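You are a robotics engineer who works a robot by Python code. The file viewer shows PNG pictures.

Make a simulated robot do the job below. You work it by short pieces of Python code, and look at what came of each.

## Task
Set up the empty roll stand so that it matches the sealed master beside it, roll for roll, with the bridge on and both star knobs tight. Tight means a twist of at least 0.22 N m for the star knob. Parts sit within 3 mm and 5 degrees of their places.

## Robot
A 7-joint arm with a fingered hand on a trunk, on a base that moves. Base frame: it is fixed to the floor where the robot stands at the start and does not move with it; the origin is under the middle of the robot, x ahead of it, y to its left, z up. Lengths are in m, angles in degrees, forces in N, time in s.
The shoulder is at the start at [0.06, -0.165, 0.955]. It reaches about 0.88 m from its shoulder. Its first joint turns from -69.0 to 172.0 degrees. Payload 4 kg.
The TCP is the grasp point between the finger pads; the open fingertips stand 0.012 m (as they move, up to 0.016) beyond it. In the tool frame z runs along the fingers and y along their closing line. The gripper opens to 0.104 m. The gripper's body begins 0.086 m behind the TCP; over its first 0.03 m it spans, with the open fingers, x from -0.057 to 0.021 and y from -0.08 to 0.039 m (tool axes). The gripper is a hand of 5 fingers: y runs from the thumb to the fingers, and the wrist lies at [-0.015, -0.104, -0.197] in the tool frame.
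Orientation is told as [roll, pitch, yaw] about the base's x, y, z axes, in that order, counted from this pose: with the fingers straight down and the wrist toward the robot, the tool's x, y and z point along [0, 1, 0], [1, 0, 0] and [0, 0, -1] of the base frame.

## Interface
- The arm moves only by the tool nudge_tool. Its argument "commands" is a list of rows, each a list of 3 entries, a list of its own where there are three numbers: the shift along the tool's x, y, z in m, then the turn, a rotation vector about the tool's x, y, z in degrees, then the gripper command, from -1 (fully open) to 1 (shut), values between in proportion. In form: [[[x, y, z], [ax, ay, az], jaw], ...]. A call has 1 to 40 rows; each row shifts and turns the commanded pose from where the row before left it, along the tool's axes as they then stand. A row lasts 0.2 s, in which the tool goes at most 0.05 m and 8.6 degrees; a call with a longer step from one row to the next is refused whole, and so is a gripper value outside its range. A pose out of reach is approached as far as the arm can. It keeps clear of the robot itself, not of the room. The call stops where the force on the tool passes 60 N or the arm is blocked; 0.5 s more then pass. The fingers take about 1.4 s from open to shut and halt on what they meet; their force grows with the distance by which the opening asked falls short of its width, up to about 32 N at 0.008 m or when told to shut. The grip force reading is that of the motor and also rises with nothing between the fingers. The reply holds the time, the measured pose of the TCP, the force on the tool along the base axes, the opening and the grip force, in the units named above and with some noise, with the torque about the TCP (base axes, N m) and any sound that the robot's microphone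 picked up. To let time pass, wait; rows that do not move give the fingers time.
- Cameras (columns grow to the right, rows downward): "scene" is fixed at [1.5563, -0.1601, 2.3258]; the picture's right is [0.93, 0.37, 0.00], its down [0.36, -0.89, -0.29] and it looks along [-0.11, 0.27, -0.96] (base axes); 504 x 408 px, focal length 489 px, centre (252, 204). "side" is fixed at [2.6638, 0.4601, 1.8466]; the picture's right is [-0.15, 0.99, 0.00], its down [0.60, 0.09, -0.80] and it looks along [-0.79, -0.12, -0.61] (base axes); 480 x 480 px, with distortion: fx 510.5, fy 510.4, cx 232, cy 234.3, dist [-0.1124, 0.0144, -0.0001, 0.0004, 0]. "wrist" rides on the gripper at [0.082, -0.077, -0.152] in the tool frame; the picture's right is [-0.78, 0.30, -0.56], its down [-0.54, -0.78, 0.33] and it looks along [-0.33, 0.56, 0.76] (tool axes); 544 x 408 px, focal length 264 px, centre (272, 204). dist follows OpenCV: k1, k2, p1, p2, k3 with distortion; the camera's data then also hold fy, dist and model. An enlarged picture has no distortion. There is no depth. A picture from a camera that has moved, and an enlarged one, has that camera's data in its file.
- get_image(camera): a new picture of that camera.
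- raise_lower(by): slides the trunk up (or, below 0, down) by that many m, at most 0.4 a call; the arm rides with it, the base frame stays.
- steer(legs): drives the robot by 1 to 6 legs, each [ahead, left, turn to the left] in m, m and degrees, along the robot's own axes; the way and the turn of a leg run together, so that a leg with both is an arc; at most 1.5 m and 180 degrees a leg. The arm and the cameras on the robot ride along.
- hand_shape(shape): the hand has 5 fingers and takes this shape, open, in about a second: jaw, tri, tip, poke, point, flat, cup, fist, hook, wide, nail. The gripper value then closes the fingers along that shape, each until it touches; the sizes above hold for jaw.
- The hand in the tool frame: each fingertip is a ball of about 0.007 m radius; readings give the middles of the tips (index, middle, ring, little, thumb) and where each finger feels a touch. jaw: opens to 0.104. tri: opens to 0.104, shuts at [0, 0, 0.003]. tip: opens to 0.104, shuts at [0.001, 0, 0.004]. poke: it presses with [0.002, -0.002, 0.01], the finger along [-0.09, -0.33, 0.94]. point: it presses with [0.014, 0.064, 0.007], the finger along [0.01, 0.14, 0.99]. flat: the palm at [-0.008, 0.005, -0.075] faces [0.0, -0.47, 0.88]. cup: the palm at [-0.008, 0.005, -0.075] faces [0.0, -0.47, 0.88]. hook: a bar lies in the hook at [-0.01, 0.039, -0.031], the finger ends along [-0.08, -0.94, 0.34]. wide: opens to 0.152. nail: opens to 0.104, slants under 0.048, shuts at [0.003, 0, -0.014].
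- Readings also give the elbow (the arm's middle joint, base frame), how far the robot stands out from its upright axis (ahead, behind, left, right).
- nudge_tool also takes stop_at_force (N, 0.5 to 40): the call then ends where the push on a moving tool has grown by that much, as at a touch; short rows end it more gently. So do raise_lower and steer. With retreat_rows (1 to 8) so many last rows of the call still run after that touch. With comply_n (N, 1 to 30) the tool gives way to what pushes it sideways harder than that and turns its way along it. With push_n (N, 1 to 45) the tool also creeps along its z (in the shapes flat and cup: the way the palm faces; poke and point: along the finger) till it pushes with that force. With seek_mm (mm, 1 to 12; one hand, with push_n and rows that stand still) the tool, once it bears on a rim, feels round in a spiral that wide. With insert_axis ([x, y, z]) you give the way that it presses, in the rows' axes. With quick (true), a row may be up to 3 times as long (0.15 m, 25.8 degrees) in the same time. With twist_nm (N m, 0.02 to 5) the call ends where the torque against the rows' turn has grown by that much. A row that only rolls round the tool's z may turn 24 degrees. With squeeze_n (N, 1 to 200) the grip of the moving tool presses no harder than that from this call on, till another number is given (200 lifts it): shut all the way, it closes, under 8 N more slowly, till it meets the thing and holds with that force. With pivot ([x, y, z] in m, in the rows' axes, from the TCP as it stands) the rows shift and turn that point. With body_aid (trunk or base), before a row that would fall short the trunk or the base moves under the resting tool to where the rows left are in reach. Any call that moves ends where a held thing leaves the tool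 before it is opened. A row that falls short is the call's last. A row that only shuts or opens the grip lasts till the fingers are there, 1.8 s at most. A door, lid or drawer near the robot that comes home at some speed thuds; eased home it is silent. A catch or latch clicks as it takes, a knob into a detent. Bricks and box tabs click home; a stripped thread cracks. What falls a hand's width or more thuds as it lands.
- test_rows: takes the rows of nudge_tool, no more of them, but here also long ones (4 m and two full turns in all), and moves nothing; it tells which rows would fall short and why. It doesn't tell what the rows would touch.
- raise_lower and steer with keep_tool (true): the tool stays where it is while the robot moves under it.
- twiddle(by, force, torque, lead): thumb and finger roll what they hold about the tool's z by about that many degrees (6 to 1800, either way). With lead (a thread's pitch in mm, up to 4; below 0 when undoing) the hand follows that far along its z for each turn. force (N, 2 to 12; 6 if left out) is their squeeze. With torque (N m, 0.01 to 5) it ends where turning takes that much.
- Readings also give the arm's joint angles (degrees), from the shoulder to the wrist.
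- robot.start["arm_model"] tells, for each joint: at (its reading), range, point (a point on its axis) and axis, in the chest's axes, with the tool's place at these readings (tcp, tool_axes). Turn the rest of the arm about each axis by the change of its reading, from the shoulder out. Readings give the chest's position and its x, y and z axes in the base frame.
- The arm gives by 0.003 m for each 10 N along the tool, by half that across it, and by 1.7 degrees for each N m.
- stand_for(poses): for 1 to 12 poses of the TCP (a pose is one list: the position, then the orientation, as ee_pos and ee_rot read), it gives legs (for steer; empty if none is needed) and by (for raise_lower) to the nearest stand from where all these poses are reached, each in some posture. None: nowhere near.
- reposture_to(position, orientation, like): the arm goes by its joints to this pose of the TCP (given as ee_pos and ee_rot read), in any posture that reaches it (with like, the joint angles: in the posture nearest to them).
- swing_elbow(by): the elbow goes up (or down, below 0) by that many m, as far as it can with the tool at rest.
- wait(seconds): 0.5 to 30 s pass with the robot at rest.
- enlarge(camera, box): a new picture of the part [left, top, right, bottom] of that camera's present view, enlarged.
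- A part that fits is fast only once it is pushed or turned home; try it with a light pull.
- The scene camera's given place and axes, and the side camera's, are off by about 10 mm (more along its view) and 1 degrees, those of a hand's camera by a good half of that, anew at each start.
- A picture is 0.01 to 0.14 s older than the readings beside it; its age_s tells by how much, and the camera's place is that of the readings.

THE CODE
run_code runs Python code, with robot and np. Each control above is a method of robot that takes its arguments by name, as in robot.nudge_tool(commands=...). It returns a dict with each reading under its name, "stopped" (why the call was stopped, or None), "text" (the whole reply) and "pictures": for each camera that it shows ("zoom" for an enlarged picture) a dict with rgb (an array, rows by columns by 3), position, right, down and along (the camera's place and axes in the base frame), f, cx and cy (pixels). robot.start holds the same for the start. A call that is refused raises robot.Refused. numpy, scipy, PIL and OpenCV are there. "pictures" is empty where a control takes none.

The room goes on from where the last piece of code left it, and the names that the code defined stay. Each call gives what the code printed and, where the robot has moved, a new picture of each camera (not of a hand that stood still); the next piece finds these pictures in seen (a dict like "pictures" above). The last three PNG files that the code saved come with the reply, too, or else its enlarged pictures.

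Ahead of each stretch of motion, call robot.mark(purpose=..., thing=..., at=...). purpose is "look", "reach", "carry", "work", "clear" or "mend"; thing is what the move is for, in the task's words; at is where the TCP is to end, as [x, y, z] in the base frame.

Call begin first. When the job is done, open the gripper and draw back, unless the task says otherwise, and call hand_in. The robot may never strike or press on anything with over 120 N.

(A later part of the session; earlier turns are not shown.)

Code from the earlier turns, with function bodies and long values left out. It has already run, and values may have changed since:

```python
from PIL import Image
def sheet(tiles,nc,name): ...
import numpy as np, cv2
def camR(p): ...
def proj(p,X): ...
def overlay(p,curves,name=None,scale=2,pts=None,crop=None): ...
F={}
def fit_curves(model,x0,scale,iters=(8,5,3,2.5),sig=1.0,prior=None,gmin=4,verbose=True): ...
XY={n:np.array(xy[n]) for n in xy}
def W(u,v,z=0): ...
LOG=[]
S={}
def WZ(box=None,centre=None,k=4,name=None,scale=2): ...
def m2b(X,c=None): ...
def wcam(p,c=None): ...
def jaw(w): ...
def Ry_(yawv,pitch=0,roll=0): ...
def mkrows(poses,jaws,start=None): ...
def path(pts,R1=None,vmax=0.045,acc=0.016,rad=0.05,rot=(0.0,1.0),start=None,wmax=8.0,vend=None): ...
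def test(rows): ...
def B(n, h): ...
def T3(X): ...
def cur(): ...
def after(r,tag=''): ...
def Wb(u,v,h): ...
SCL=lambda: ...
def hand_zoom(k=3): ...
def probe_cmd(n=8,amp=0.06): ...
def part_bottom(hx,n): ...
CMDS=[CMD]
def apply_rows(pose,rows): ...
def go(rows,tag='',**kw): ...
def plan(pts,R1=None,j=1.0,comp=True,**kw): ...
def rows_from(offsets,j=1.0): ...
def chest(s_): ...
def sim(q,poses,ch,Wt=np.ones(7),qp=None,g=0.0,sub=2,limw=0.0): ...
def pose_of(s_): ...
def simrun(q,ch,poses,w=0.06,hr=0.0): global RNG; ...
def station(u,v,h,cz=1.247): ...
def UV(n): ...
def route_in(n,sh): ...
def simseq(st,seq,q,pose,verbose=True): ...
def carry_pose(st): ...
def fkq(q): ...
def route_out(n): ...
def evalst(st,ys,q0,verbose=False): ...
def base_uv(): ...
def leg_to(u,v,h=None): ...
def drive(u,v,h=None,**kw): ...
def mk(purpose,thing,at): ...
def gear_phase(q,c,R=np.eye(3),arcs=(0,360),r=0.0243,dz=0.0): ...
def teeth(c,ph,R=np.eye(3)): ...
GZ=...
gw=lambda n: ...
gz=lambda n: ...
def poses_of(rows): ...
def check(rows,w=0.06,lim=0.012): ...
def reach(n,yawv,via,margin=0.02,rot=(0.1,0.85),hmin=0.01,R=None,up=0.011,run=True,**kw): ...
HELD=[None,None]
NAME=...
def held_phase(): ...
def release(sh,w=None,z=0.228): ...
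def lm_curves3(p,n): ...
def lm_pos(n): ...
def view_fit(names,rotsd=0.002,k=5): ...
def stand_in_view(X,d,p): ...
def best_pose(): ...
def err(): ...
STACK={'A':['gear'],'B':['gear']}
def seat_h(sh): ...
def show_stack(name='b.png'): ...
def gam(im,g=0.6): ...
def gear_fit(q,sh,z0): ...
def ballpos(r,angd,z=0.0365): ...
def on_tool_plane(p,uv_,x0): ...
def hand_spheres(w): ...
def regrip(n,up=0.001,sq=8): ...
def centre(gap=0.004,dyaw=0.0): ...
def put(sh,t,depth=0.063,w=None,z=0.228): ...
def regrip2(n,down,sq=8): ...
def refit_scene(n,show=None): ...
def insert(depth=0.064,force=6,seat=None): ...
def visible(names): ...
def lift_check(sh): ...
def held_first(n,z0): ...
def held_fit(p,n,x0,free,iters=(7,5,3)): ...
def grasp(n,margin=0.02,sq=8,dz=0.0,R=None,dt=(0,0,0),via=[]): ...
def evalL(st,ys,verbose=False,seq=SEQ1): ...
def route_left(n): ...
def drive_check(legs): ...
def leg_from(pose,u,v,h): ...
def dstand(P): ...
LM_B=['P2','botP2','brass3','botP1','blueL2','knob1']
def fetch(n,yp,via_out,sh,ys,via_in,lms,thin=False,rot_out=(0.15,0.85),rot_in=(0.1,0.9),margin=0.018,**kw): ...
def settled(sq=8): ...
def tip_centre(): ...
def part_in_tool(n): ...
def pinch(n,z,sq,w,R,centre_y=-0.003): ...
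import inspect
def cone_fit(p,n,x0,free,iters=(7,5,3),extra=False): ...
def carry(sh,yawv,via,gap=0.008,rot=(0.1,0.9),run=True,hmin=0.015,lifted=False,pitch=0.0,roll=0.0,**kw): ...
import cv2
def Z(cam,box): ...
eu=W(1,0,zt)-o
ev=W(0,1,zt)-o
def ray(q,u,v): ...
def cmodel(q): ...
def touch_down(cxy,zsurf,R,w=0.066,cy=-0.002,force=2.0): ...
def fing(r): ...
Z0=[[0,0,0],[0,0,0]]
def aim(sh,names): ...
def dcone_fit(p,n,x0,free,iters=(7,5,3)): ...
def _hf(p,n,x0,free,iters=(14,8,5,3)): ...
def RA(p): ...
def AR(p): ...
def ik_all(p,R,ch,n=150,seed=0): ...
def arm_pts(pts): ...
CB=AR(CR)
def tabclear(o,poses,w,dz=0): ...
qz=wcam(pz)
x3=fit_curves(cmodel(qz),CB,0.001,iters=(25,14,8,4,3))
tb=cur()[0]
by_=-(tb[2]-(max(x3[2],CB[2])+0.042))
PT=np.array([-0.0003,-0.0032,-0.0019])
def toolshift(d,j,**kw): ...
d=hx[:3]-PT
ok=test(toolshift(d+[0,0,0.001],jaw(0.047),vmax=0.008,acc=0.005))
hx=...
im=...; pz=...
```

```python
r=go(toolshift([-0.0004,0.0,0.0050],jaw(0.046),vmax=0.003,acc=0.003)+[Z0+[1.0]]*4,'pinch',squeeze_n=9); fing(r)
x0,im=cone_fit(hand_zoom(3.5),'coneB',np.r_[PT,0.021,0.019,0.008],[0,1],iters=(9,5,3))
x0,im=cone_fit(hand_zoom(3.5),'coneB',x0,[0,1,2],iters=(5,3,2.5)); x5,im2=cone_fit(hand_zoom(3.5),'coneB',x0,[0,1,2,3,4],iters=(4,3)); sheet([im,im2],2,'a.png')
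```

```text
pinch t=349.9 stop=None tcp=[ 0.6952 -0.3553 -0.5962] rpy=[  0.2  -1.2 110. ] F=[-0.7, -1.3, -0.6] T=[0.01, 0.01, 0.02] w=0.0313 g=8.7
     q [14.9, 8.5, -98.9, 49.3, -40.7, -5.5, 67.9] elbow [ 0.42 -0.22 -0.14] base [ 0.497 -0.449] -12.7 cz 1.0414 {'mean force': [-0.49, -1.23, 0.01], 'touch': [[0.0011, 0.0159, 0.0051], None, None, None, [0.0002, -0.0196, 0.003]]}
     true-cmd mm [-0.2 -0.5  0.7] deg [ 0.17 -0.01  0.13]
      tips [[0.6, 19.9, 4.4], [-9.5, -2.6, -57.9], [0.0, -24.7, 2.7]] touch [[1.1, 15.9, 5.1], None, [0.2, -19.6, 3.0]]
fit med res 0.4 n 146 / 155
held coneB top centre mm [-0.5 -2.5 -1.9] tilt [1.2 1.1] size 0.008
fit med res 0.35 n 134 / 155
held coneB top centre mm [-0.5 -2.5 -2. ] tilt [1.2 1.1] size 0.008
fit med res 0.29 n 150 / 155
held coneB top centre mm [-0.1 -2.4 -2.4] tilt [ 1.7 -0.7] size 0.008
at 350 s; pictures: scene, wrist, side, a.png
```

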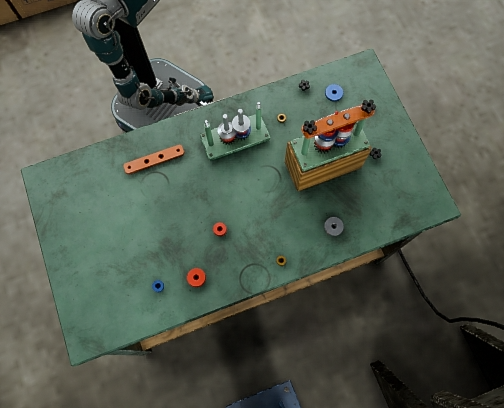

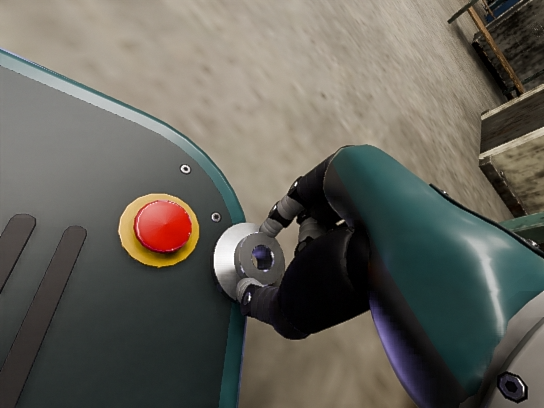

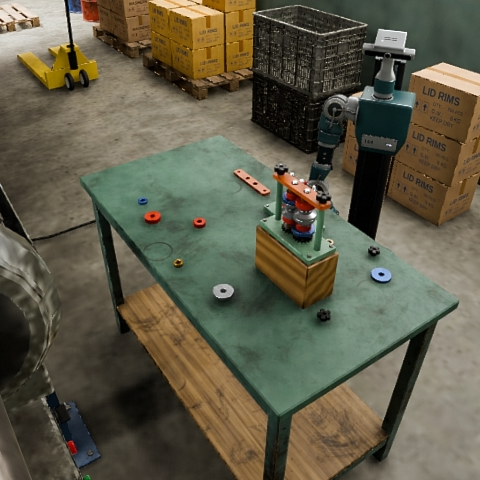

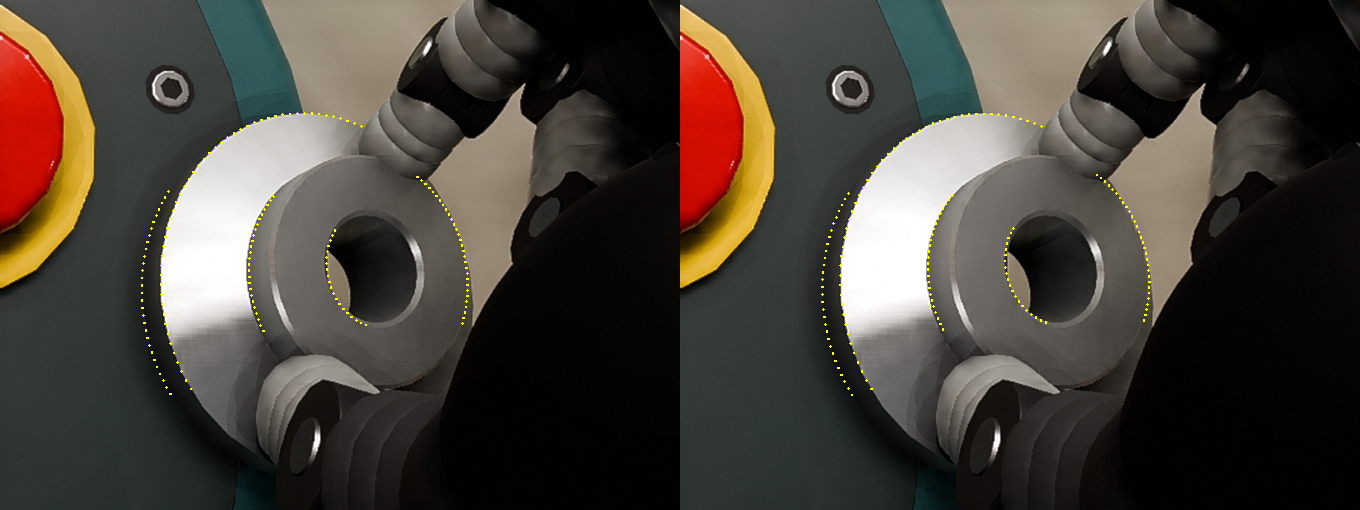

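```python
mk('mend',NAME['coneB'],m2b(F['B'])-[0,0,0.017])
r=go(rows_from([[0,0,0.0015],[0,0,0.004],[0,0,0.007],[0,0,0.010]]),'lift'); fing(r)
def watch(x,free=[0,1,2,3,4]):
    xi,im=cone_fit(hand_zoom(3.5),'coneB',x,free,iters=(7,4,3)); return xi,im
x1,im1=watch(x5); im1.save('a.png')
if not r['stopped'] and abs(x1[0])<0.0013 and x1[2]<-0.0008:
    r=robot.raise_lower(by=0.21); after(r,'trunk'); fing(r); CMDS[0]=probe_cmd()
    x2,im2=watch(x1); sheet([im1,im2],2,'a.png')
```

```text
lift t=351.2 stop=None tcp=[ 0.6959 -0.3542 -0.5851] rpy=[  0.2  -1.2 110. ] F=[0.0, 0.0, -3.0] T=[0.01, -0.01, 0.0] w=0.0313 g=9.1
     q [17.8, 10.0, -104.1, 54.0, -36.0, -9.0, 68.2] elbow [ 0.42 -0.2  -0.13] base [ 0.497 -0.449] -12.7 cz 1.0414 {'touch': [[0.0014, 0.0156, 0.0044], None, None, None, [0.0002, -0.0184, 0.0036]]}
     true-cmd mm [ 0.9 -0.8  1.8] deg [ 0.15 -0.02  0.14]
      tips [[0.6, 19.9, 4.4], [-9.5, -2.6, -57.9], [0.0, -24.7, 2.7]] touch [[1.4, 15.6, 4.4], None, [0.2, -18.4, 3.6]]
fit med res 0.42 n 148 / 155
held coneB top centre mm [-0.3 -2.  -1.3] tilt [1.3 0.5] size 0.008
trunk t=354.3 stop=None tcp=[ 0.6966 -0.3529 -0.3734] rpy=[  0.2  -1.2 110.1] F=[0.9, -0.3, -2.1] T=[0.0, -0.02, 0.0] w=0.0313 g=8.7
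     q [18.2, 9.8, -105.0, 53.7, -38.0, -9.0, 70.9] elbow [ 0.43 -0.2   0.08] base [ 0.497 -0.449] -12.7 cz 1.2511 {'touch': [[0.0015, 0.0161, 0.0036], None, None, None, [0.0006, -0.0189, 0.0036]]}
      tips [[0.6, 19.9, 4.4], [-9.5, -2.6, -57.9], [0.0, -24.7, 2.7]] touch [[1.5, 16.1, 3.6], None, [0.6, -18.9, 3.6]]
cmd-true mm [-2.4  0.6  0.8] deg [-0.04  0.04 -0.12] rms 0.87 8
fit med res 0.37 n 152 / 155
held coneB top centre mm [-0.4 -2.  -1.4] tilt [1.6 1.1] size 0.008
at 354 s; pictures: scene, wrist, side, a.png
```

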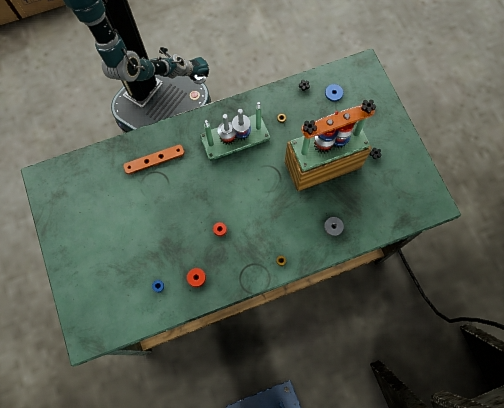

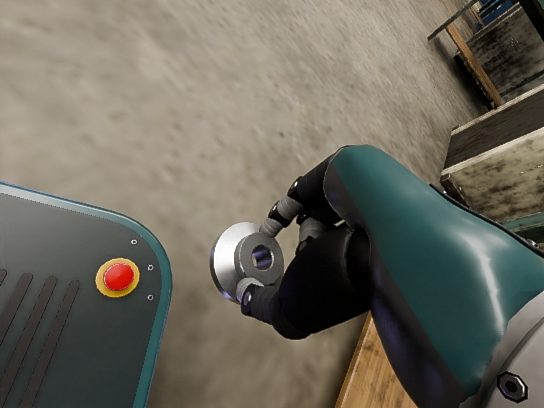

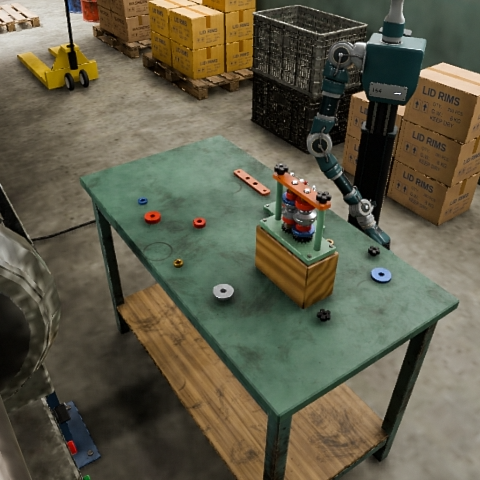

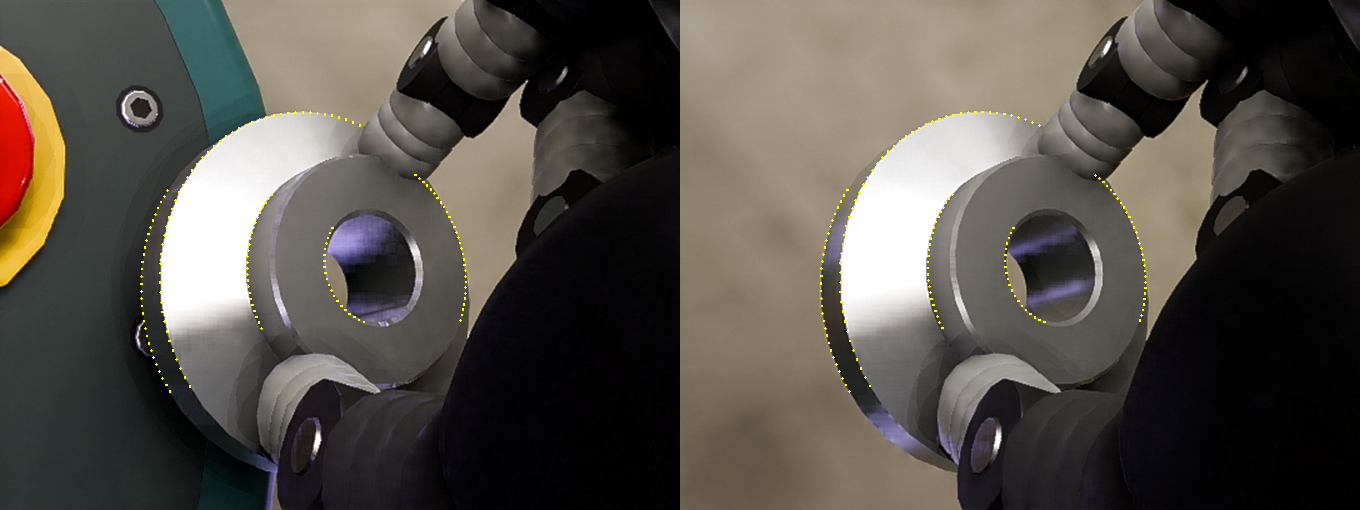

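```python
HELD[:]=['coneB',x2]
ps=path([Wb(0.75,-0.24,-0.03),Wb(0.755,-0.06,0.19)],Ry_(62,pitch=-1.3),start=CMDS[0],rad=0.15,vmax=0.024,acc=0.005,wmax=3,rot=(0,1)); rows=mkrows(ps,[1.0]*len(ps),start=CMDS[0])
ok,res=check(rows,0.036); o=sim(S['joint angles'],ps,chest(S)); c1=tabclear(o,ps,0.06); print(c1,o[-1][0].round(0),T3(o[-1][1][3])[0].round(2))
if test(rows) and c1>0.06 and res['armS']>0.05 and res['handS']>0.03:
    r=go(rows,'carry'); fing(r); x3,im3=watch(x2); im3.save('a.png')
```

```text
Traceback (most recent call last):
  File "code40", line 10, in check
    q,res,el=simrun(S['joint angles'],chest(S),poses_of(rows),w); print('sim',q.round(0),el,res)
             ~~~~~~^^^^^^^^^^^^^^^^^^^^^^^^^^^^^^^^^^^^^^^^^^^^^
  File "code34", line 20, in simrun
    try: o=sim(q,poses,ch)
           ~~~^^^^^^^^^^^^
  File "code32", line 5, in sim
    t,Rq,_,_=fkq(q); prev=(c+Rc@t,Rc@Rq)
             ~~~^^^
  File "code35", line 7, in fkq
    ts=PT-np.einsum('nij,nj->ni',Rs,PT); R=I3;t=np.zeros(3);RR=np.empty((7,3,3));TT=np.empty((7,3))
          ~~~~~~~~~^^^^^^^^^^^^^^^^^^^^
ValueError: einstein sum subscripts string contains too many subscripts for operand 1
at 354 s; pictures: none, as the robot has not moved
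```

```python
PINCH_T=PT.copy(); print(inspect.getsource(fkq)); am=robot.start['arm_model']; print(am)
import types,dis
mine=set('PT k q c d R aa Z RA AR ray o xs x x0 x1 x2 x3 x5 xi xa xb xx hx im ims zs CB CR YP RD Z0 LAND HUB tb Rt bx by bh ps rows ok res p pz qs qz qf q3 L P rad U_ V_ us vs eu ev maps m f a b t0 t_ R_ pts axs c0 Rc0 sol cC xC tgt lg h z u v nm last yaw Rc Rp out Sx i tc r_ dz c1 c2 by_ sq_ cur_ cam front uvp watch fing toolshift tabclear arm_pts ik_all cmodel touch_down'.split())
def gl(co):
    s={i.argval for i in dis.get_instructions(co) if i.opname=='LOAD_GLOBAL'}
    for k_ in co.co_consts:
        if isinstance(k_,types.CodeType): s|=gl(k_)
    return s
for n_,f_ in list(globals().items()):
    if isinstance(f_,types.FunctionType) and f_.__globals__ is globals():
        s_=gl(f_.__code__)&mine
        if s_: print(n_,f_.__code__.co_filename,s_)
```

```text
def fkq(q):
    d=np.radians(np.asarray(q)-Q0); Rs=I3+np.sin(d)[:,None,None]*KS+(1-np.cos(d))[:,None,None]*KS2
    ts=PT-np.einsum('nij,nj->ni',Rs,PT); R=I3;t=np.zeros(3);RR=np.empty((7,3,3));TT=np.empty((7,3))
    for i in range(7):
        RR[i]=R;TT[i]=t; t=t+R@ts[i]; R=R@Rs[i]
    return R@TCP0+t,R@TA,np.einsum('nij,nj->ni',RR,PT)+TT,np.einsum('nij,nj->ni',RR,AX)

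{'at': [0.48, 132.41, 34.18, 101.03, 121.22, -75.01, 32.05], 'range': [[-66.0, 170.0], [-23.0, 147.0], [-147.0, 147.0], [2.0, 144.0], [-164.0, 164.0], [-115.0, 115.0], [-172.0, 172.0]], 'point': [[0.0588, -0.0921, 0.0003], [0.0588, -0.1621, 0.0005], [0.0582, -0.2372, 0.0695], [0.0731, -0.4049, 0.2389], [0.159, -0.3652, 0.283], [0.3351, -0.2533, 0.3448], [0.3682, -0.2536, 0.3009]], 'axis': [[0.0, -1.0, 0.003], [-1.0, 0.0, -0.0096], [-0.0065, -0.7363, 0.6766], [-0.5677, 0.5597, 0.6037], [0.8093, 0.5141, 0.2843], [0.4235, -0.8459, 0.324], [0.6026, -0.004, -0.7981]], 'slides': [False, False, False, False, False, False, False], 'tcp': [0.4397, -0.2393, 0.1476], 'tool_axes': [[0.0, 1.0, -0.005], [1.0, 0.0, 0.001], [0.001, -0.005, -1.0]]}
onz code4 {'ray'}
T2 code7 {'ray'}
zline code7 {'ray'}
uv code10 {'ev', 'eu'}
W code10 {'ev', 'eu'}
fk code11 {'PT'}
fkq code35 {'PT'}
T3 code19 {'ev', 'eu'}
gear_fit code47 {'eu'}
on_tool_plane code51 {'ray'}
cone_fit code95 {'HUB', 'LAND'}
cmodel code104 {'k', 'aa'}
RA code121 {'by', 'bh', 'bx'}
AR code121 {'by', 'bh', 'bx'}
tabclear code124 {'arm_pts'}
at 354 s; pictures: none, as the robot has not moved
```

```python
import linecache,re
PT=np.array(am['point'])
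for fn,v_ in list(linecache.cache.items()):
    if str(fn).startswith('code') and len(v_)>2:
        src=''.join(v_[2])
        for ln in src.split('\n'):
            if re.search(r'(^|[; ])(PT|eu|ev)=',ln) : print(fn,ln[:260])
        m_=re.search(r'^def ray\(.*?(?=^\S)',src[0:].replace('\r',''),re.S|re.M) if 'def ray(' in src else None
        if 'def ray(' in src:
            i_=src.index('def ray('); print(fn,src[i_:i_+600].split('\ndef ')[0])
print(eu,ev); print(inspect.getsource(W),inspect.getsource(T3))
c0,Rc0=chest(S); print(c0+Rc0@fkq(S['joint angles'])[0],S['ee_pos'])
```

```text
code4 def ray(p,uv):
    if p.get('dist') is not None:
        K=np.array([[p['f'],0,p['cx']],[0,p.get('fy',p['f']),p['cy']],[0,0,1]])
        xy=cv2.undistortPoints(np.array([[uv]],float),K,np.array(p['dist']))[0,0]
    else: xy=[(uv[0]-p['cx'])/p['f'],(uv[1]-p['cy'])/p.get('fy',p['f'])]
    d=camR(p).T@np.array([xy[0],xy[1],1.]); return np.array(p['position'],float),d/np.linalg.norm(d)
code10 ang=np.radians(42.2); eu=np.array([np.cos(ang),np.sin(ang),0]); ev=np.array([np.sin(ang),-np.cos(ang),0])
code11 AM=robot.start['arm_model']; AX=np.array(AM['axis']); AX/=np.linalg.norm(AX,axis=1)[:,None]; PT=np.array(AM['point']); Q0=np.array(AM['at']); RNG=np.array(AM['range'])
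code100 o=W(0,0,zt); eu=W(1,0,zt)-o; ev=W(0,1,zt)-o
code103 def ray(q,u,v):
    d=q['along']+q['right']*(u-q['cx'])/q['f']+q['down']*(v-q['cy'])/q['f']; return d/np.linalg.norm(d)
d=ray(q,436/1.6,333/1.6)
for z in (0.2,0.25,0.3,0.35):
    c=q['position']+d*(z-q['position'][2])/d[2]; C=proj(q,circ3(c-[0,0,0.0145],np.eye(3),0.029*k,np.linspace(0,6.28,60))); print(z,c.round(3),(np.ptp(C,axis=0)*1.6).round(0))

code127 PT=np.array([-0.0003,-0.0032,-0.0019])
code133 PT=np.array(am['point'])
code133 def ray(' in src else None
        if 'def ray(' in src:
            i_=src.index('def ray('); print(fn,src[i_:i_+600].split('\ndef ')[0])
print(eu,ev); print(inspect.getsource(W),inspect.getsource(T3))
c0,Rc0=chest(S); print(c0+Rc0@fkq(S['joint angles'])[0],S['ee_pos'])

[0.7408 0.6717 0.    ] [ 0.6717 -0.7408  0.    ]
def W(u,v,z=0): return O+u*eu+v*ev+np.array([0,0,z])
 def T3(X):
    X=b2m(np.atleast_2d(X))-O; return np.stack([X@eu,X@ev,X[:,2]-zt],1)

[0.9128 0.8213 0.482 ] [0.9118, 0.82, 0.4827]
at 354 s; pictures: none, as the robot has not moved
```

```python
ray3=ray
def ray(p,uv):
    if p.get('dist') is not None:
        K=np.array([[p['f'],0,p['cx']],[0,p.get('fy',p['f']),p['cy']],[0,0,1]])
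        xy=cv2.undistortPoints(np.array([[uv]],float),K,np.array(p['dist']))[0,0]
    else: xy=[(uv[0]-p['cx'])/p['f'],(uv[1]-p['cy'])/p.get('fy',p['f'])]
    d=camR(p).T@np.array([xy[0],xy[1],1.]); return np.array(p['position'],float),d/np.linalg.norm(d)
ps=path([Wb(0.75,-0.24,-0.03),Wb(0.755,-0.06,0.19)],Ry_(62,pitch=-1.3),start=CMDS[0],rad=0.15,vmax=0.024,acc=0.005,wmax=3,rot=(0,1)); rows=mkrows(ps,[1.0]*len(ps),start=CMDS[0])
ok,res=check(rows,0.036); o=sim(S['joint angles'],ps,chest(S)); c1=tabclear(o,ps,0.06); print(c1,o[-1][0].round(0),T3(o[-1][1][3])[0].round(2))
if test(rows) and c1>0.06 and res['armS']>0.05 and res['handS']>0.03:
    r=go(rows,'carry'); fing(r); x3,im3=watch(x2); im3.save('a.png')
```

```text
sim [ 86.  46. -89. 129.  54. -70.  62.] [0.35 0.04 0.39] {'armM': 0.403, 'armS': 0.19, 'handM': 0.3, 'handS': 0.154, 'err': 0.0, 'tab': -0.212, 'dq': 6.083}
32 rows: every row is in reach
0.098 [ 86.  46. -89. 129.  54. -70.  62.] [0.35 0.04 0.39]
32 rows: every row is in reach
carry t=361.8 stop=None tcp=[ 0.7559 -0.0583  0.191 ] rpy=[ 0.2 -1.2 62.2] F=[-0.6, -0.5, -1.9] T=[0.04, -0.02, 0.0] w=0.0312 g=8.7
     q [85.2, 45.0, -88.1, 128.8, 53.2, -70.9, 62.2] elbow [0.36 0.04 0.38] base [ 0.497 -0.449] -12.7 cz 1.2516 {'touch': [[0.0011, 0.0161, 0.004], None, None, None, [-0.0004, -0.0186, 0.0035]]}
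     true-cmd mm [ 1.7  0.1 -1.1] deg [0.17 0.13 0.21]
      tips [[0.6, 19.9, 4.4], [-9.5, -2.6, -57.9], [0.0, -24.7, 2.7]] touch [[1.1, 16.1, 4.0], None, [-0.4, -18.6, 3.5]]
fit med res 0.39 n 151 / 155
held coneB top centre mm [-0.8 -1.7 -0.1] tilt [1.4 3.3] size 0.008
at 362 s; pictures: scene, wrist, side, a.png
```

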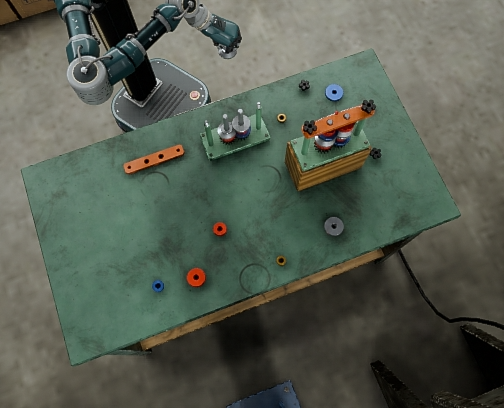

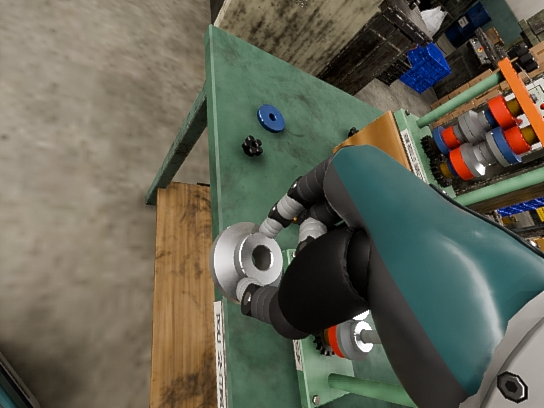

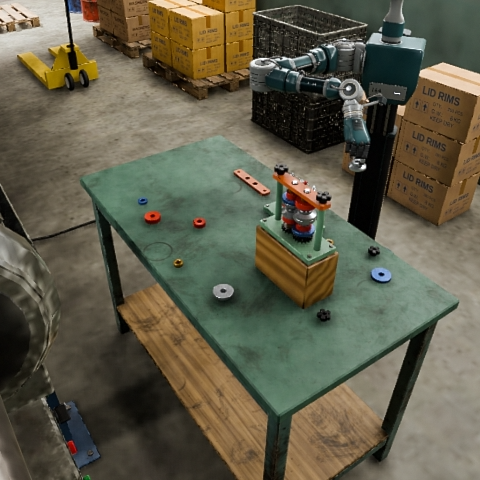

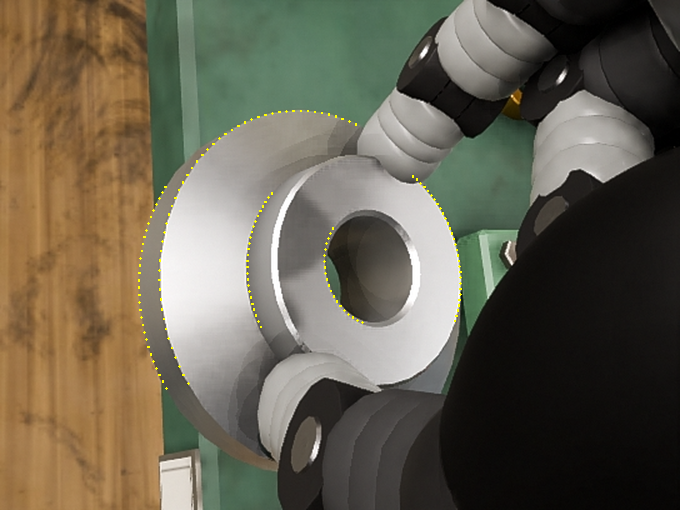

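```python
HELD[1]=np.r_[x3[:3],0.024,0.03,0.008]
r=carry('B',38,[Wb(0.745,-0.01,0.228)],lifted=True,pitch=-1.3,vmax=0.022,acc=0.005,gap=0.008,wmax=3)
if r: fing(r); aim('B',LM_B)
```

```text
sim [ 87.  52. -87. 103.  58. -67.  55.] [0.32 0.03 0.39] {'armM': 0.264, 'armS': 0.187, 'handM': 0.118, 'handS': 0.027, 'err': 0.0, 'tab': 0.33, 'dq': 2.804}
16 rows: every row is in reach
carry t=365.5 stop=None tcp=[0.7201 0.1501 0.2005] rpy=[-0.  -1.1 38.2] F=[-0.9, -0.8, -2.6] T=[0.02, -0.01, 0.04] w=0.0312 g=9.3
     q [84.1, 51.4, -85.1, 103.4, 56.0, -67.0, 54.8] elbow [0.32 0.03 0.39] base [ 0.497 -0.449] -12.7 cz 1.2622 {'touch': [[0.0008, 0.0165, 0.0039], None, None, None, [0.0002, -0.0191, 0.0034]]}
     true-cmd mm [ 0.9  1.8 -1.5] deg [0.02 0.18 0.32]
      tips [[0.6, 19.9, 4.4], [-9.5, -2.6, -57.9], [0.0, -24.7, 2.7]] touch [[0.8, 16.5, 3.9], None, [0.2, -19.1, 3.4]]
fit med res 0.27 n 155 / 155
held coneB top centre mm [-0.9 -2.  -0.1] tilt [1.1 4.7] size 0.008
['P2', 'botP2', 'brass3', 'botP1', 'blueL2']
fit med res 0.55 n 308 / 360
3dof [ 0.4 -0.3 -0. ] 6dof [ 1.1 -0.6  0.5] [ 0.08  0.15 -0.05]
shaft top - part bottom mm [-1.2 -1.9 -6.8] axis tilt deg [0.8 4.6]
at 366 s; pictures: scene, wrist, side, a.png
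```

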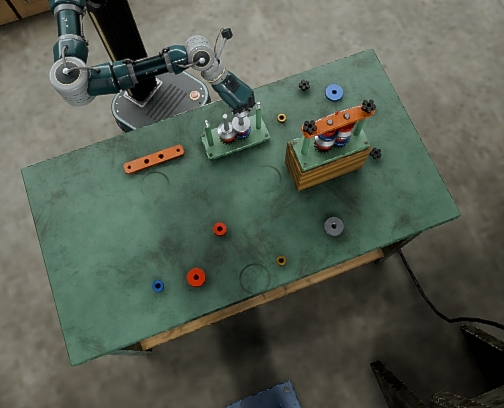

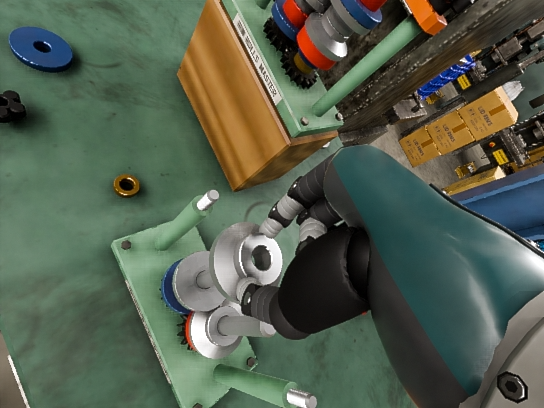

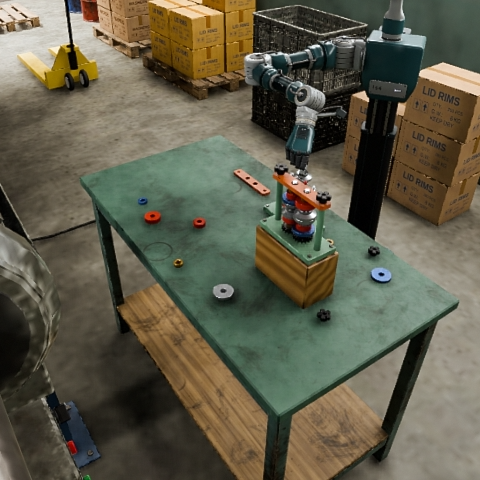

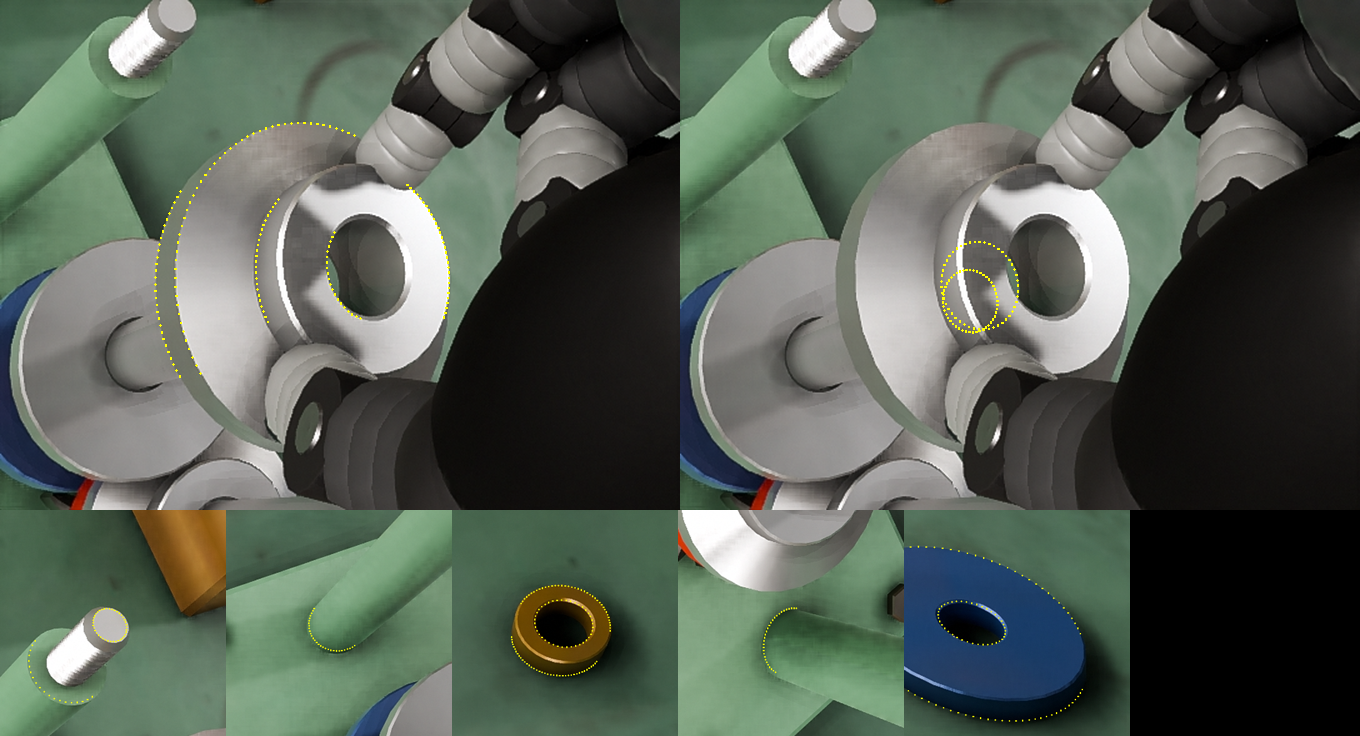

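```python
r=insert(0.016,force=4); fing(r)
Image.fromarray(hand_zoom(2.5)['rgb']).resize((816,612)).save('c.png')
if not r['stopped']:
    release('B',0.05); STACK['B'].append('coneUp'); show_stack()
```

```text
insert t=368.1 stop=None tcp=[0.7191 0.1509 0.1575] rpy=[ 0.1 -1.2 38.3] F=[0.1, 2.4, -2.9] T=[0.02, -0.02, 0.0] w=0.0313 g=9.2
     q [79.4, 51.4, -86.2, 102.7, 51.4, -63.2, 56.5] elbow [0.32 0.03 0.38] base [ 0.497 -0.449] -12.7 cz 1.2622 {'touch': [[0.0006, 0.0156, 0.0038], None, None, None, [-0.0003, -0.0192, 0.0027]]}
     true-cmd mm [1.3 1.5 0.1] deg [0.14 0.15 0.35]
      tips [[0.6, 19.9, 4.4], [-9.5, -2.6, -57.9], [0.6, -23.6, 2.3]] touch [[0.6, 15.6, 3.8], None, [-0.3, -19.2, 2.7]]
release t=370.5 stop=None tcp=[0.717  0.1521 0.232 ] rpy=[-0.  -1.1 38.3] F=[0.4, -0.9, -0.4] T=[-0.01, -0.04, 0.02] w=0.0497 g=0.1
     q [86.3, 51.8, -83.0, 103.6, 59.0, -69.7, 52.8] elbow [0.32 0.03 0.4 ] base [ 0.497 -0.449] -12.7 cz 1.2629 
     true-cmd mm [-0.1 -0.8  0.8] deg [0.07 0.19 0.34]
at 371 s; pictures: scene, wrist, side, c.png, b.png
```

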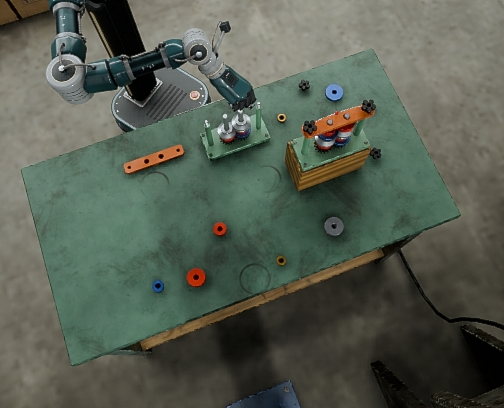

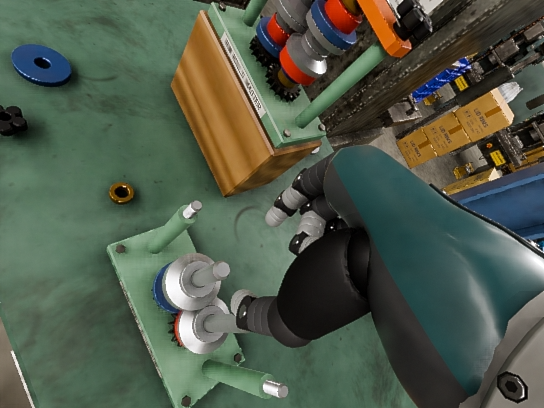

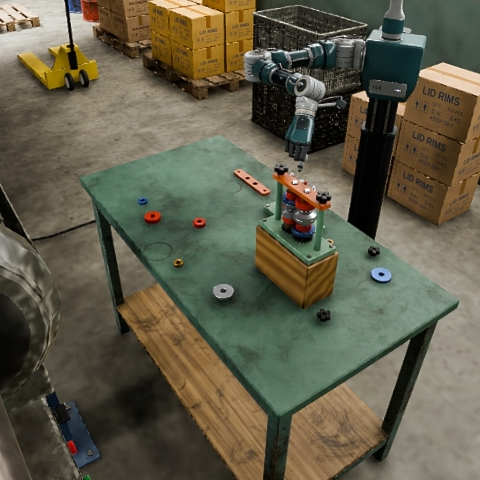

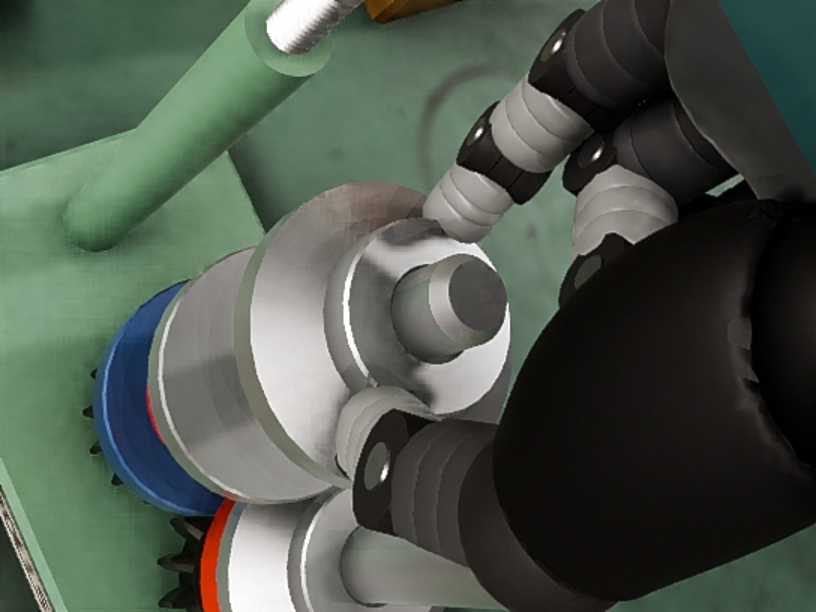

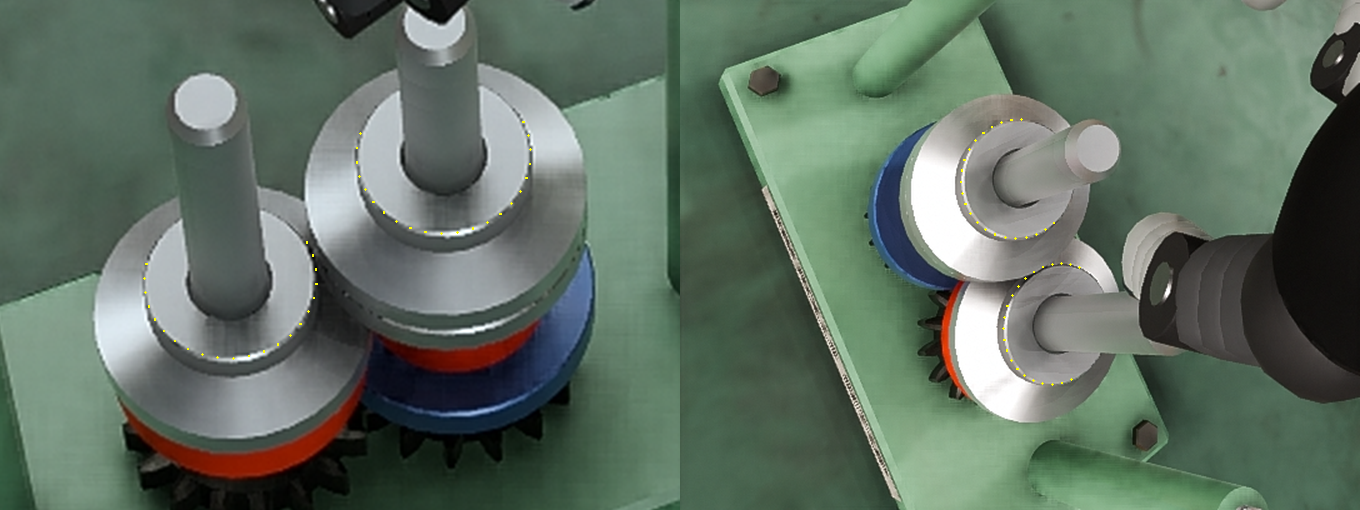

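```python
XY['coneD']=0.5*(XY['coneD']+refit_scene('coneD')); print(UV('coneD'))
res_=[]
for u_ in (0.62,0.66,0.70,0.74):
  for h_ in (-12.7,0,15):
    for cz in (1.17,1.22,1.26):
      ch=station(u_,-0.265,h_,cz)
      for yw in (45,55,65,75):
        st=(Wb(0.70,0.36,0.24),Ry_(40)); ps=[st]*6+path([Wb(0.76,0.53,0.14),B('coneD',0.075),B('coneD',0.02)],Ry_(yw),start=st,rad=0.06,rot=(0,0.6),vmax=0.05,acc=0.05)
        q_,_,_=simrun(np.array([86,52,-88,120,50,-70,65.]),ch,ps[:6]); q_,rs,el=simrun(q_,ch,ps[6:],0.07)
        if rs['err']<0.001: res_.append((min(rs['armM'],rs['handM']+0.008,rs['armS']-0.01),u_,h_,cz,yw,q_.round(0),el,rs))
for x_ in sorted(res_,key=lambda x:-x[0])[:14]: print(x_)
```

```text
fit med res 0.56 n 160 / 160
moved mm [-0.1019  0.2288]
[0.8721 0.5476]
(0.031, 0.62, 15, 1.17, 75, array([ 77.,  61., -92.,  30., 130., -54., -57.]), array([0.62, 0.25, 0.28]), {'armM': 0.075, 'armS': 0.058, 'handM': 0.023, 'handS': 0.192, 'err': 0.0, 'tab': 0.178, 'dq': 16.774})
(0.031, 0.62, 15, 1.22, 75, array([ 71.,  55., -95.,  18., 141., -54., -66.]), array([0.65, 0.24, 0.31]), {'armM': 0.063, 'armS': 0.087, 'handM': 0.023, 'handS': 0.192, 'err': 0.0, 'tab': 0.178, 'dq': 18.502})
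(0.031, 0.66, 0, 1.17, 75, array([ 78.,  38., -80.,  13., 118., -62., -64.]), array([0.67, 0.23, 0.27]), {'armM': 0.057, 'armS': 0.05, 'handM': 0.023, 'handS': 0.192, 'err': 0.0, 'tab': 0.178, 'dq': 17.082})
(0.031, 0.66, 15, 1.17, 75, array([  80.,   68., -100.,   37.,  136.,  -52.,  -59.]), array([0.62, 0.25, 0.3 ]), {'armM': 0.077, 'armS': 0.068, 'handM': 0.023, 'handS': 0.192, 'err': 0.0, 'tab': 0.178, 'dq': 16.048})
(0.031, 0.66, 15, 1.22, 75, array([  74.,   63., -104.,   29.,  148.,  -50.,  -68.]), array([0.65, 0.25, 0.32]), {'armM': 0.066, 'armS': 0.102, 'handM': 0.023, 'handS': 0.192, 'err': 0.0, 'tab': 0.178, 'dq': 17.582})
(0.031, 0.66, 15, 1.26, 75, array([  66.,   55., -102.,   15.,  156.,  -53.,  -75.]), array([0.68, 0.24, 0.33]), {'armM': 0.05, 'armS': 0.112, 'handM': 0.023, 'handS': 0.192, 'err': 0.0, 'tab': 0.178, 'dq': 19.468})
(0.031, 0.7, 0, 1.17, 75, array([ 77.,  48., -83.,  27., 121., -59., -60.]), array([0.64, 0.24, 0.27]), {'armM': 0.065, 'armS': 0.05, 'handM': 0.023, 'handS': 0.192, 'err': 0.0, 'tab': 0.178, 'dq': 16.504})
(0.031, 0.7, 0, 1.22, 75, array([ 73.,  40., -84.,  10., 128., -60., -71.]), array([0.69, 0.23, 0.3 ]), {'armM': 0.045, 'armS': 0.079, 'handM': 0.023, 'handS': 0.192, 'err': 0.0, 'tab': 0.178, 'dq': 17.899})
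(0.031, 0.7, 15, 1.17, 75, array([  90.,   72., -120.,   41.,  148.,  -50.,  -65.]), array([0.64, 0.25, 0.32]), {'armM': 0.071, 'armS': 0.086, 'handM': 0.023, 'handS': 0.192, 'err': 0.0, 'tab': 0.178, 'dq': 15.351})
(0.031, 0.7, 15, 1.22, 75, array([  77.,   68., -112.,   34.,  155.,  -49.,  -71.]), array([0.66, 0.25, 0.34]), {'armM': 0.062, 'armS': 0.115, 'handM': 0.023, 'handS': 0.192, 'err': 0.0, 'tab': 0.178, 'dq': 16.627})
(0.031, 0.7, 15, 1.26, 75, array([  65.,   63., -101.,   25.,  156.,  -51.,  -76.]), array([0.68, 0.25, 0.34]), {'armM': 0.053, 'armS': 0.126, 'handM': 0.023, 'handS': 0.192, 'err': 0.0, 'tab': 0.178, 'dq': 18.954})
(0.031, 0.74, 0, 1.17, 75, array([ 77.,  54., -88.,  33., 125., -58., -62.]), array([0.65, 0.24, 0.28]), {'armM': 0.065, 'armS': 0.058, 'handM': 0.023, 'handS': 0.192, 'err': 0.0, 'tab': 0.178, 'dq': 15.998})
(0.031, 0.74, 0, 1.22, 75, array([ 73.,  49., -90.,  24., 133., -56., -70.]), array([0.67, 0.23, 0.3 ]), {'armM': 0.053, 'armS': 0.087, 'handM': 0.023, 'handS': 0.192, 'err': 0.0, 'tab': 0.178, 'dq': 17.326})
(0.031, 0.74, 15, 1.17, 75, array([  97.,   76., -129.,   43.,  153.,  -50.,  -69.]), array([0.65, 0.25, 0.32]), {'armM': 0.064, 'armS': 0.065, 'handM': 0.023, 'handS': 0.192, 'err': 0.0, 'tab': 0.178, 'dq': 14.298})
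at 371 s; pictures: 836_zoom.png, 837_zoom.png
```

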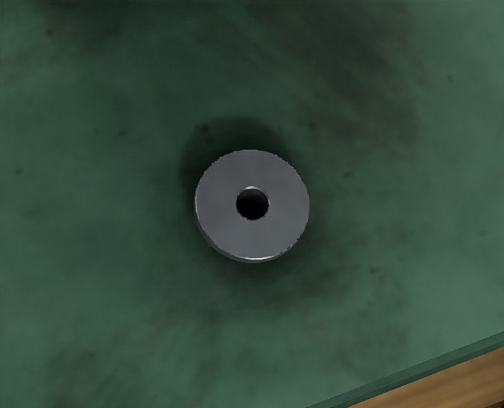

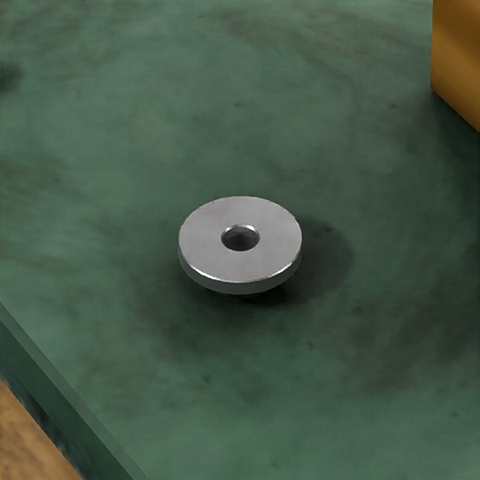

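```python
mk('reach',NAME['coneD'],B('coneD',GZ['coneD']))
r=robot.hand_shape(shape='tri'); after(r,'shape')
rows=plan([Wb(0.715,0.31,0.25)],Ry_(50),j=jaw(0.073),comp=False); ok,res=check(rows,0.1)
if ok and res['handM']>0.02:
    r=go(rows,'out')
    lg=leg_to(0.695,-0.27,16); print(lg)
    r=robot.steer(legs=[lg],keep_tool=True); after(r,'drive'); CMDS[0]=probe_cmd()
```

```text
shape t=371.4 stop=None tcp=[0.717  0.152  0.2316] rpy=[-0.  -1.1 38.3] F=[-0.2, 0.5, 0.6] T=[0.02, 0.02, 0.04] w=0.1023 g=0.1
     q [86.3, 51.8, -83.0, 103.6, 59.0, -69.7, 52.8] elbow [0.32 0.03 0.41] base [ 0.497 -0.449] -12.7 cz 1.2629 
sim [ 88.  41. -79.  59.  82. -61.   3.] [0.38 0.04 0.41] {'armM': 0.192, 'armS': 0.21, 'handM': 0.05, 'handS': 0.051, 'err': 0.0, 'tab': 0.347, 'dq': 12.491}
7 rows: every row is in reach
out t=373.3 stop=None tcp=[0.7149 0.3091 0.2545] rpy=[ 0.1  0.1 49.8] F=[0.7, -0.2, -0.3] T=[-0.05, 0.0, -0.03] w=0.0728 g=0.2
     q [88.1, 41.0, -76.7, 60.2, 80.1, -62.7, 4.1] elbow [0.38 0.04 0.41] base [ 0.497 -0.449] -12.7 cz 1.2536 
     true-cmd mm [-0.7  0.8  0.9] deg [ 0.1   0.04 -0.11]
[0.2661938223490961, -0.0059699644422887286, 28.7]
drive t=379.5 stop=None tcp=[0.7164 0.3153 0.2546] rpy=[-0.1 -0.2 49.6] F=[0.7, -0.5, 0.3] T=[0.0, 0.0, -0.02] w=0.0728 g=0.0
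     q [87.8, 131.4, -80.5, 124.2, 90.3, -58.8, 8.3] elbow [0.37 0.06 0.42] base [ 0.704 -0.268] 15.8 cz 1.2557 
cmd-true mm [ 1.1  1.6 -0.8] deg [-0.08  0.04 -0.11] rms 0.87 8
at 380 s; pictures: scene, wrist, side
```

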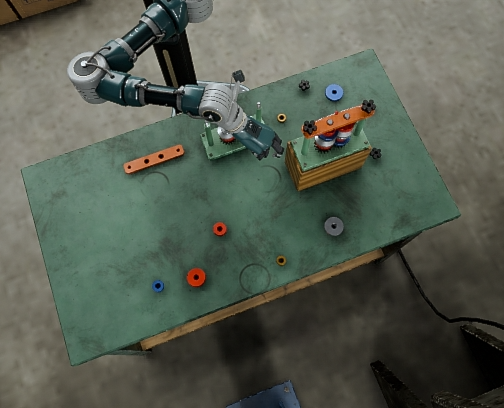

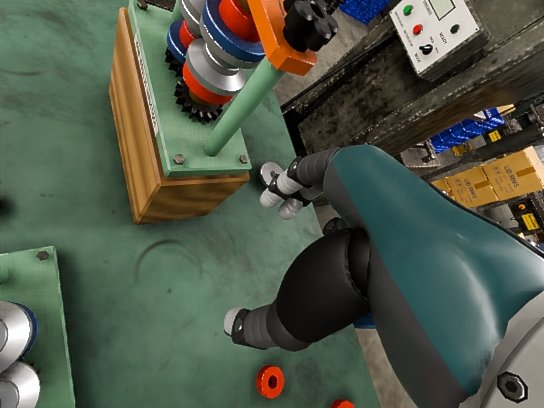

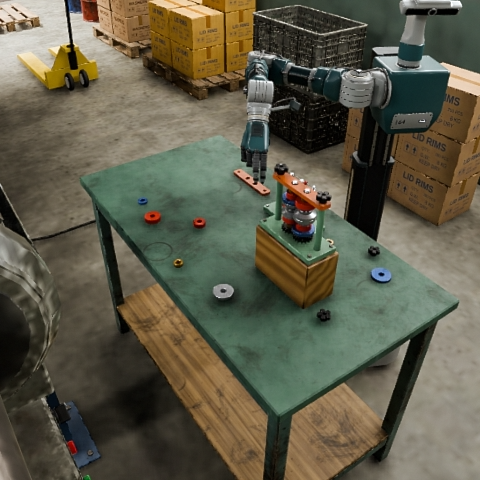

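```python
for yw in (66,70,74):
    rows=plan([Wb(0.735,0.50,0.19),B('coneD',0.075),B('coneD',0.0203)],Ry_(yw,pitch=-0.5),j=jaw(0.073),comp=False,rad=0.1,rot=(0.1,0.7),vmax=0.035); print(yw,end=' '); check(rows,0.073)
r=reach('coneD',71,[Wb(0.735,0.50,0.19),B('coneD',0.085)],margin=0.016,rot=(0.1,0.7),R=Ry_(71,pitch=-0.5),up=0.018,hmin=0.015,vmax=0.035)
if r:
    p=robot.enlarge(camera='side',box=[170,160,330,320])['pictures']['zoom']; Image.fromarray(p['rgb']).resize((720,720),Image.LANCZOS).save('a.png')
    p=robot.enlarge(camera='scene',box=[250,120,380,250])['pictures']['zoom']; Image.fromarray(p['rgb']).resize((756,612),Image.LANCZOS).save('b.png')
```

```text
66 sim [  70.   71. -107.   41.  152.  -38.  -63.] [0.65 0.25 0.36] {'armM': 0.064, 'armS': 0.14, 'handM': 0.014, 'handS': 0.15, 'err': 0.0, 'tab': 0.178, 'dq': 8.64}
14 rows: every row is in reach
70 sim [  70.   69. -107.   36.  156.  -42.  -69.] [0.66 0.25 0.36] {'armM': 0.062, 'armS': 0.138, 'handM': 0.017, 'handS': 0.15, 'err': 0.0, 'tab': 0.178, 'dq': 9.217}
14 rows: every row is in reach
74 sim [  67.   67. -104.   31.  156.  -47.  -74.] [0.67 0.25 0.35] {'armM': 0.059, 'armS': 0.133, 'handM': 0.021, 'handS': 0.15, 'err': 0.0, 'tab': 0.178, 'dq': 10.281}
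14 rows: every row is in reach
sim [  73.   71. -108.   39.  152.  -43.  -67.] [0.65 0.25 0.37] {'armM': 0.065, 'armS': 0.145, 'handM': 0.028, 'handS': 0.15, 'err': 0.0, 'tab': 0.196, 'dq': 9.432}
14 rows: every row is in reach
reach t=383.6 stop=None tcp=[0.8725 0.5489 0.0379] rpy=[ 0.  -0.7 71.1] F=[0.4, -0.9, 0.0] T=[0.01, -0.04, 0.03] w=0.0728 g=0.0
     q [70.7, 72.2, -102.2, 40.7, 147.9, -42.8, -65.7] elbow [0.64 0.25 0.37] base [ 0.704 -0.268] 15.8 cz 1.2564 
     true-cmd mm [ 0.5 -0.7 -1.3] deg [ 0.07 -0.12  0.08]
at 384 s; pictures: scene, wrist, side, a.png, b.png
```

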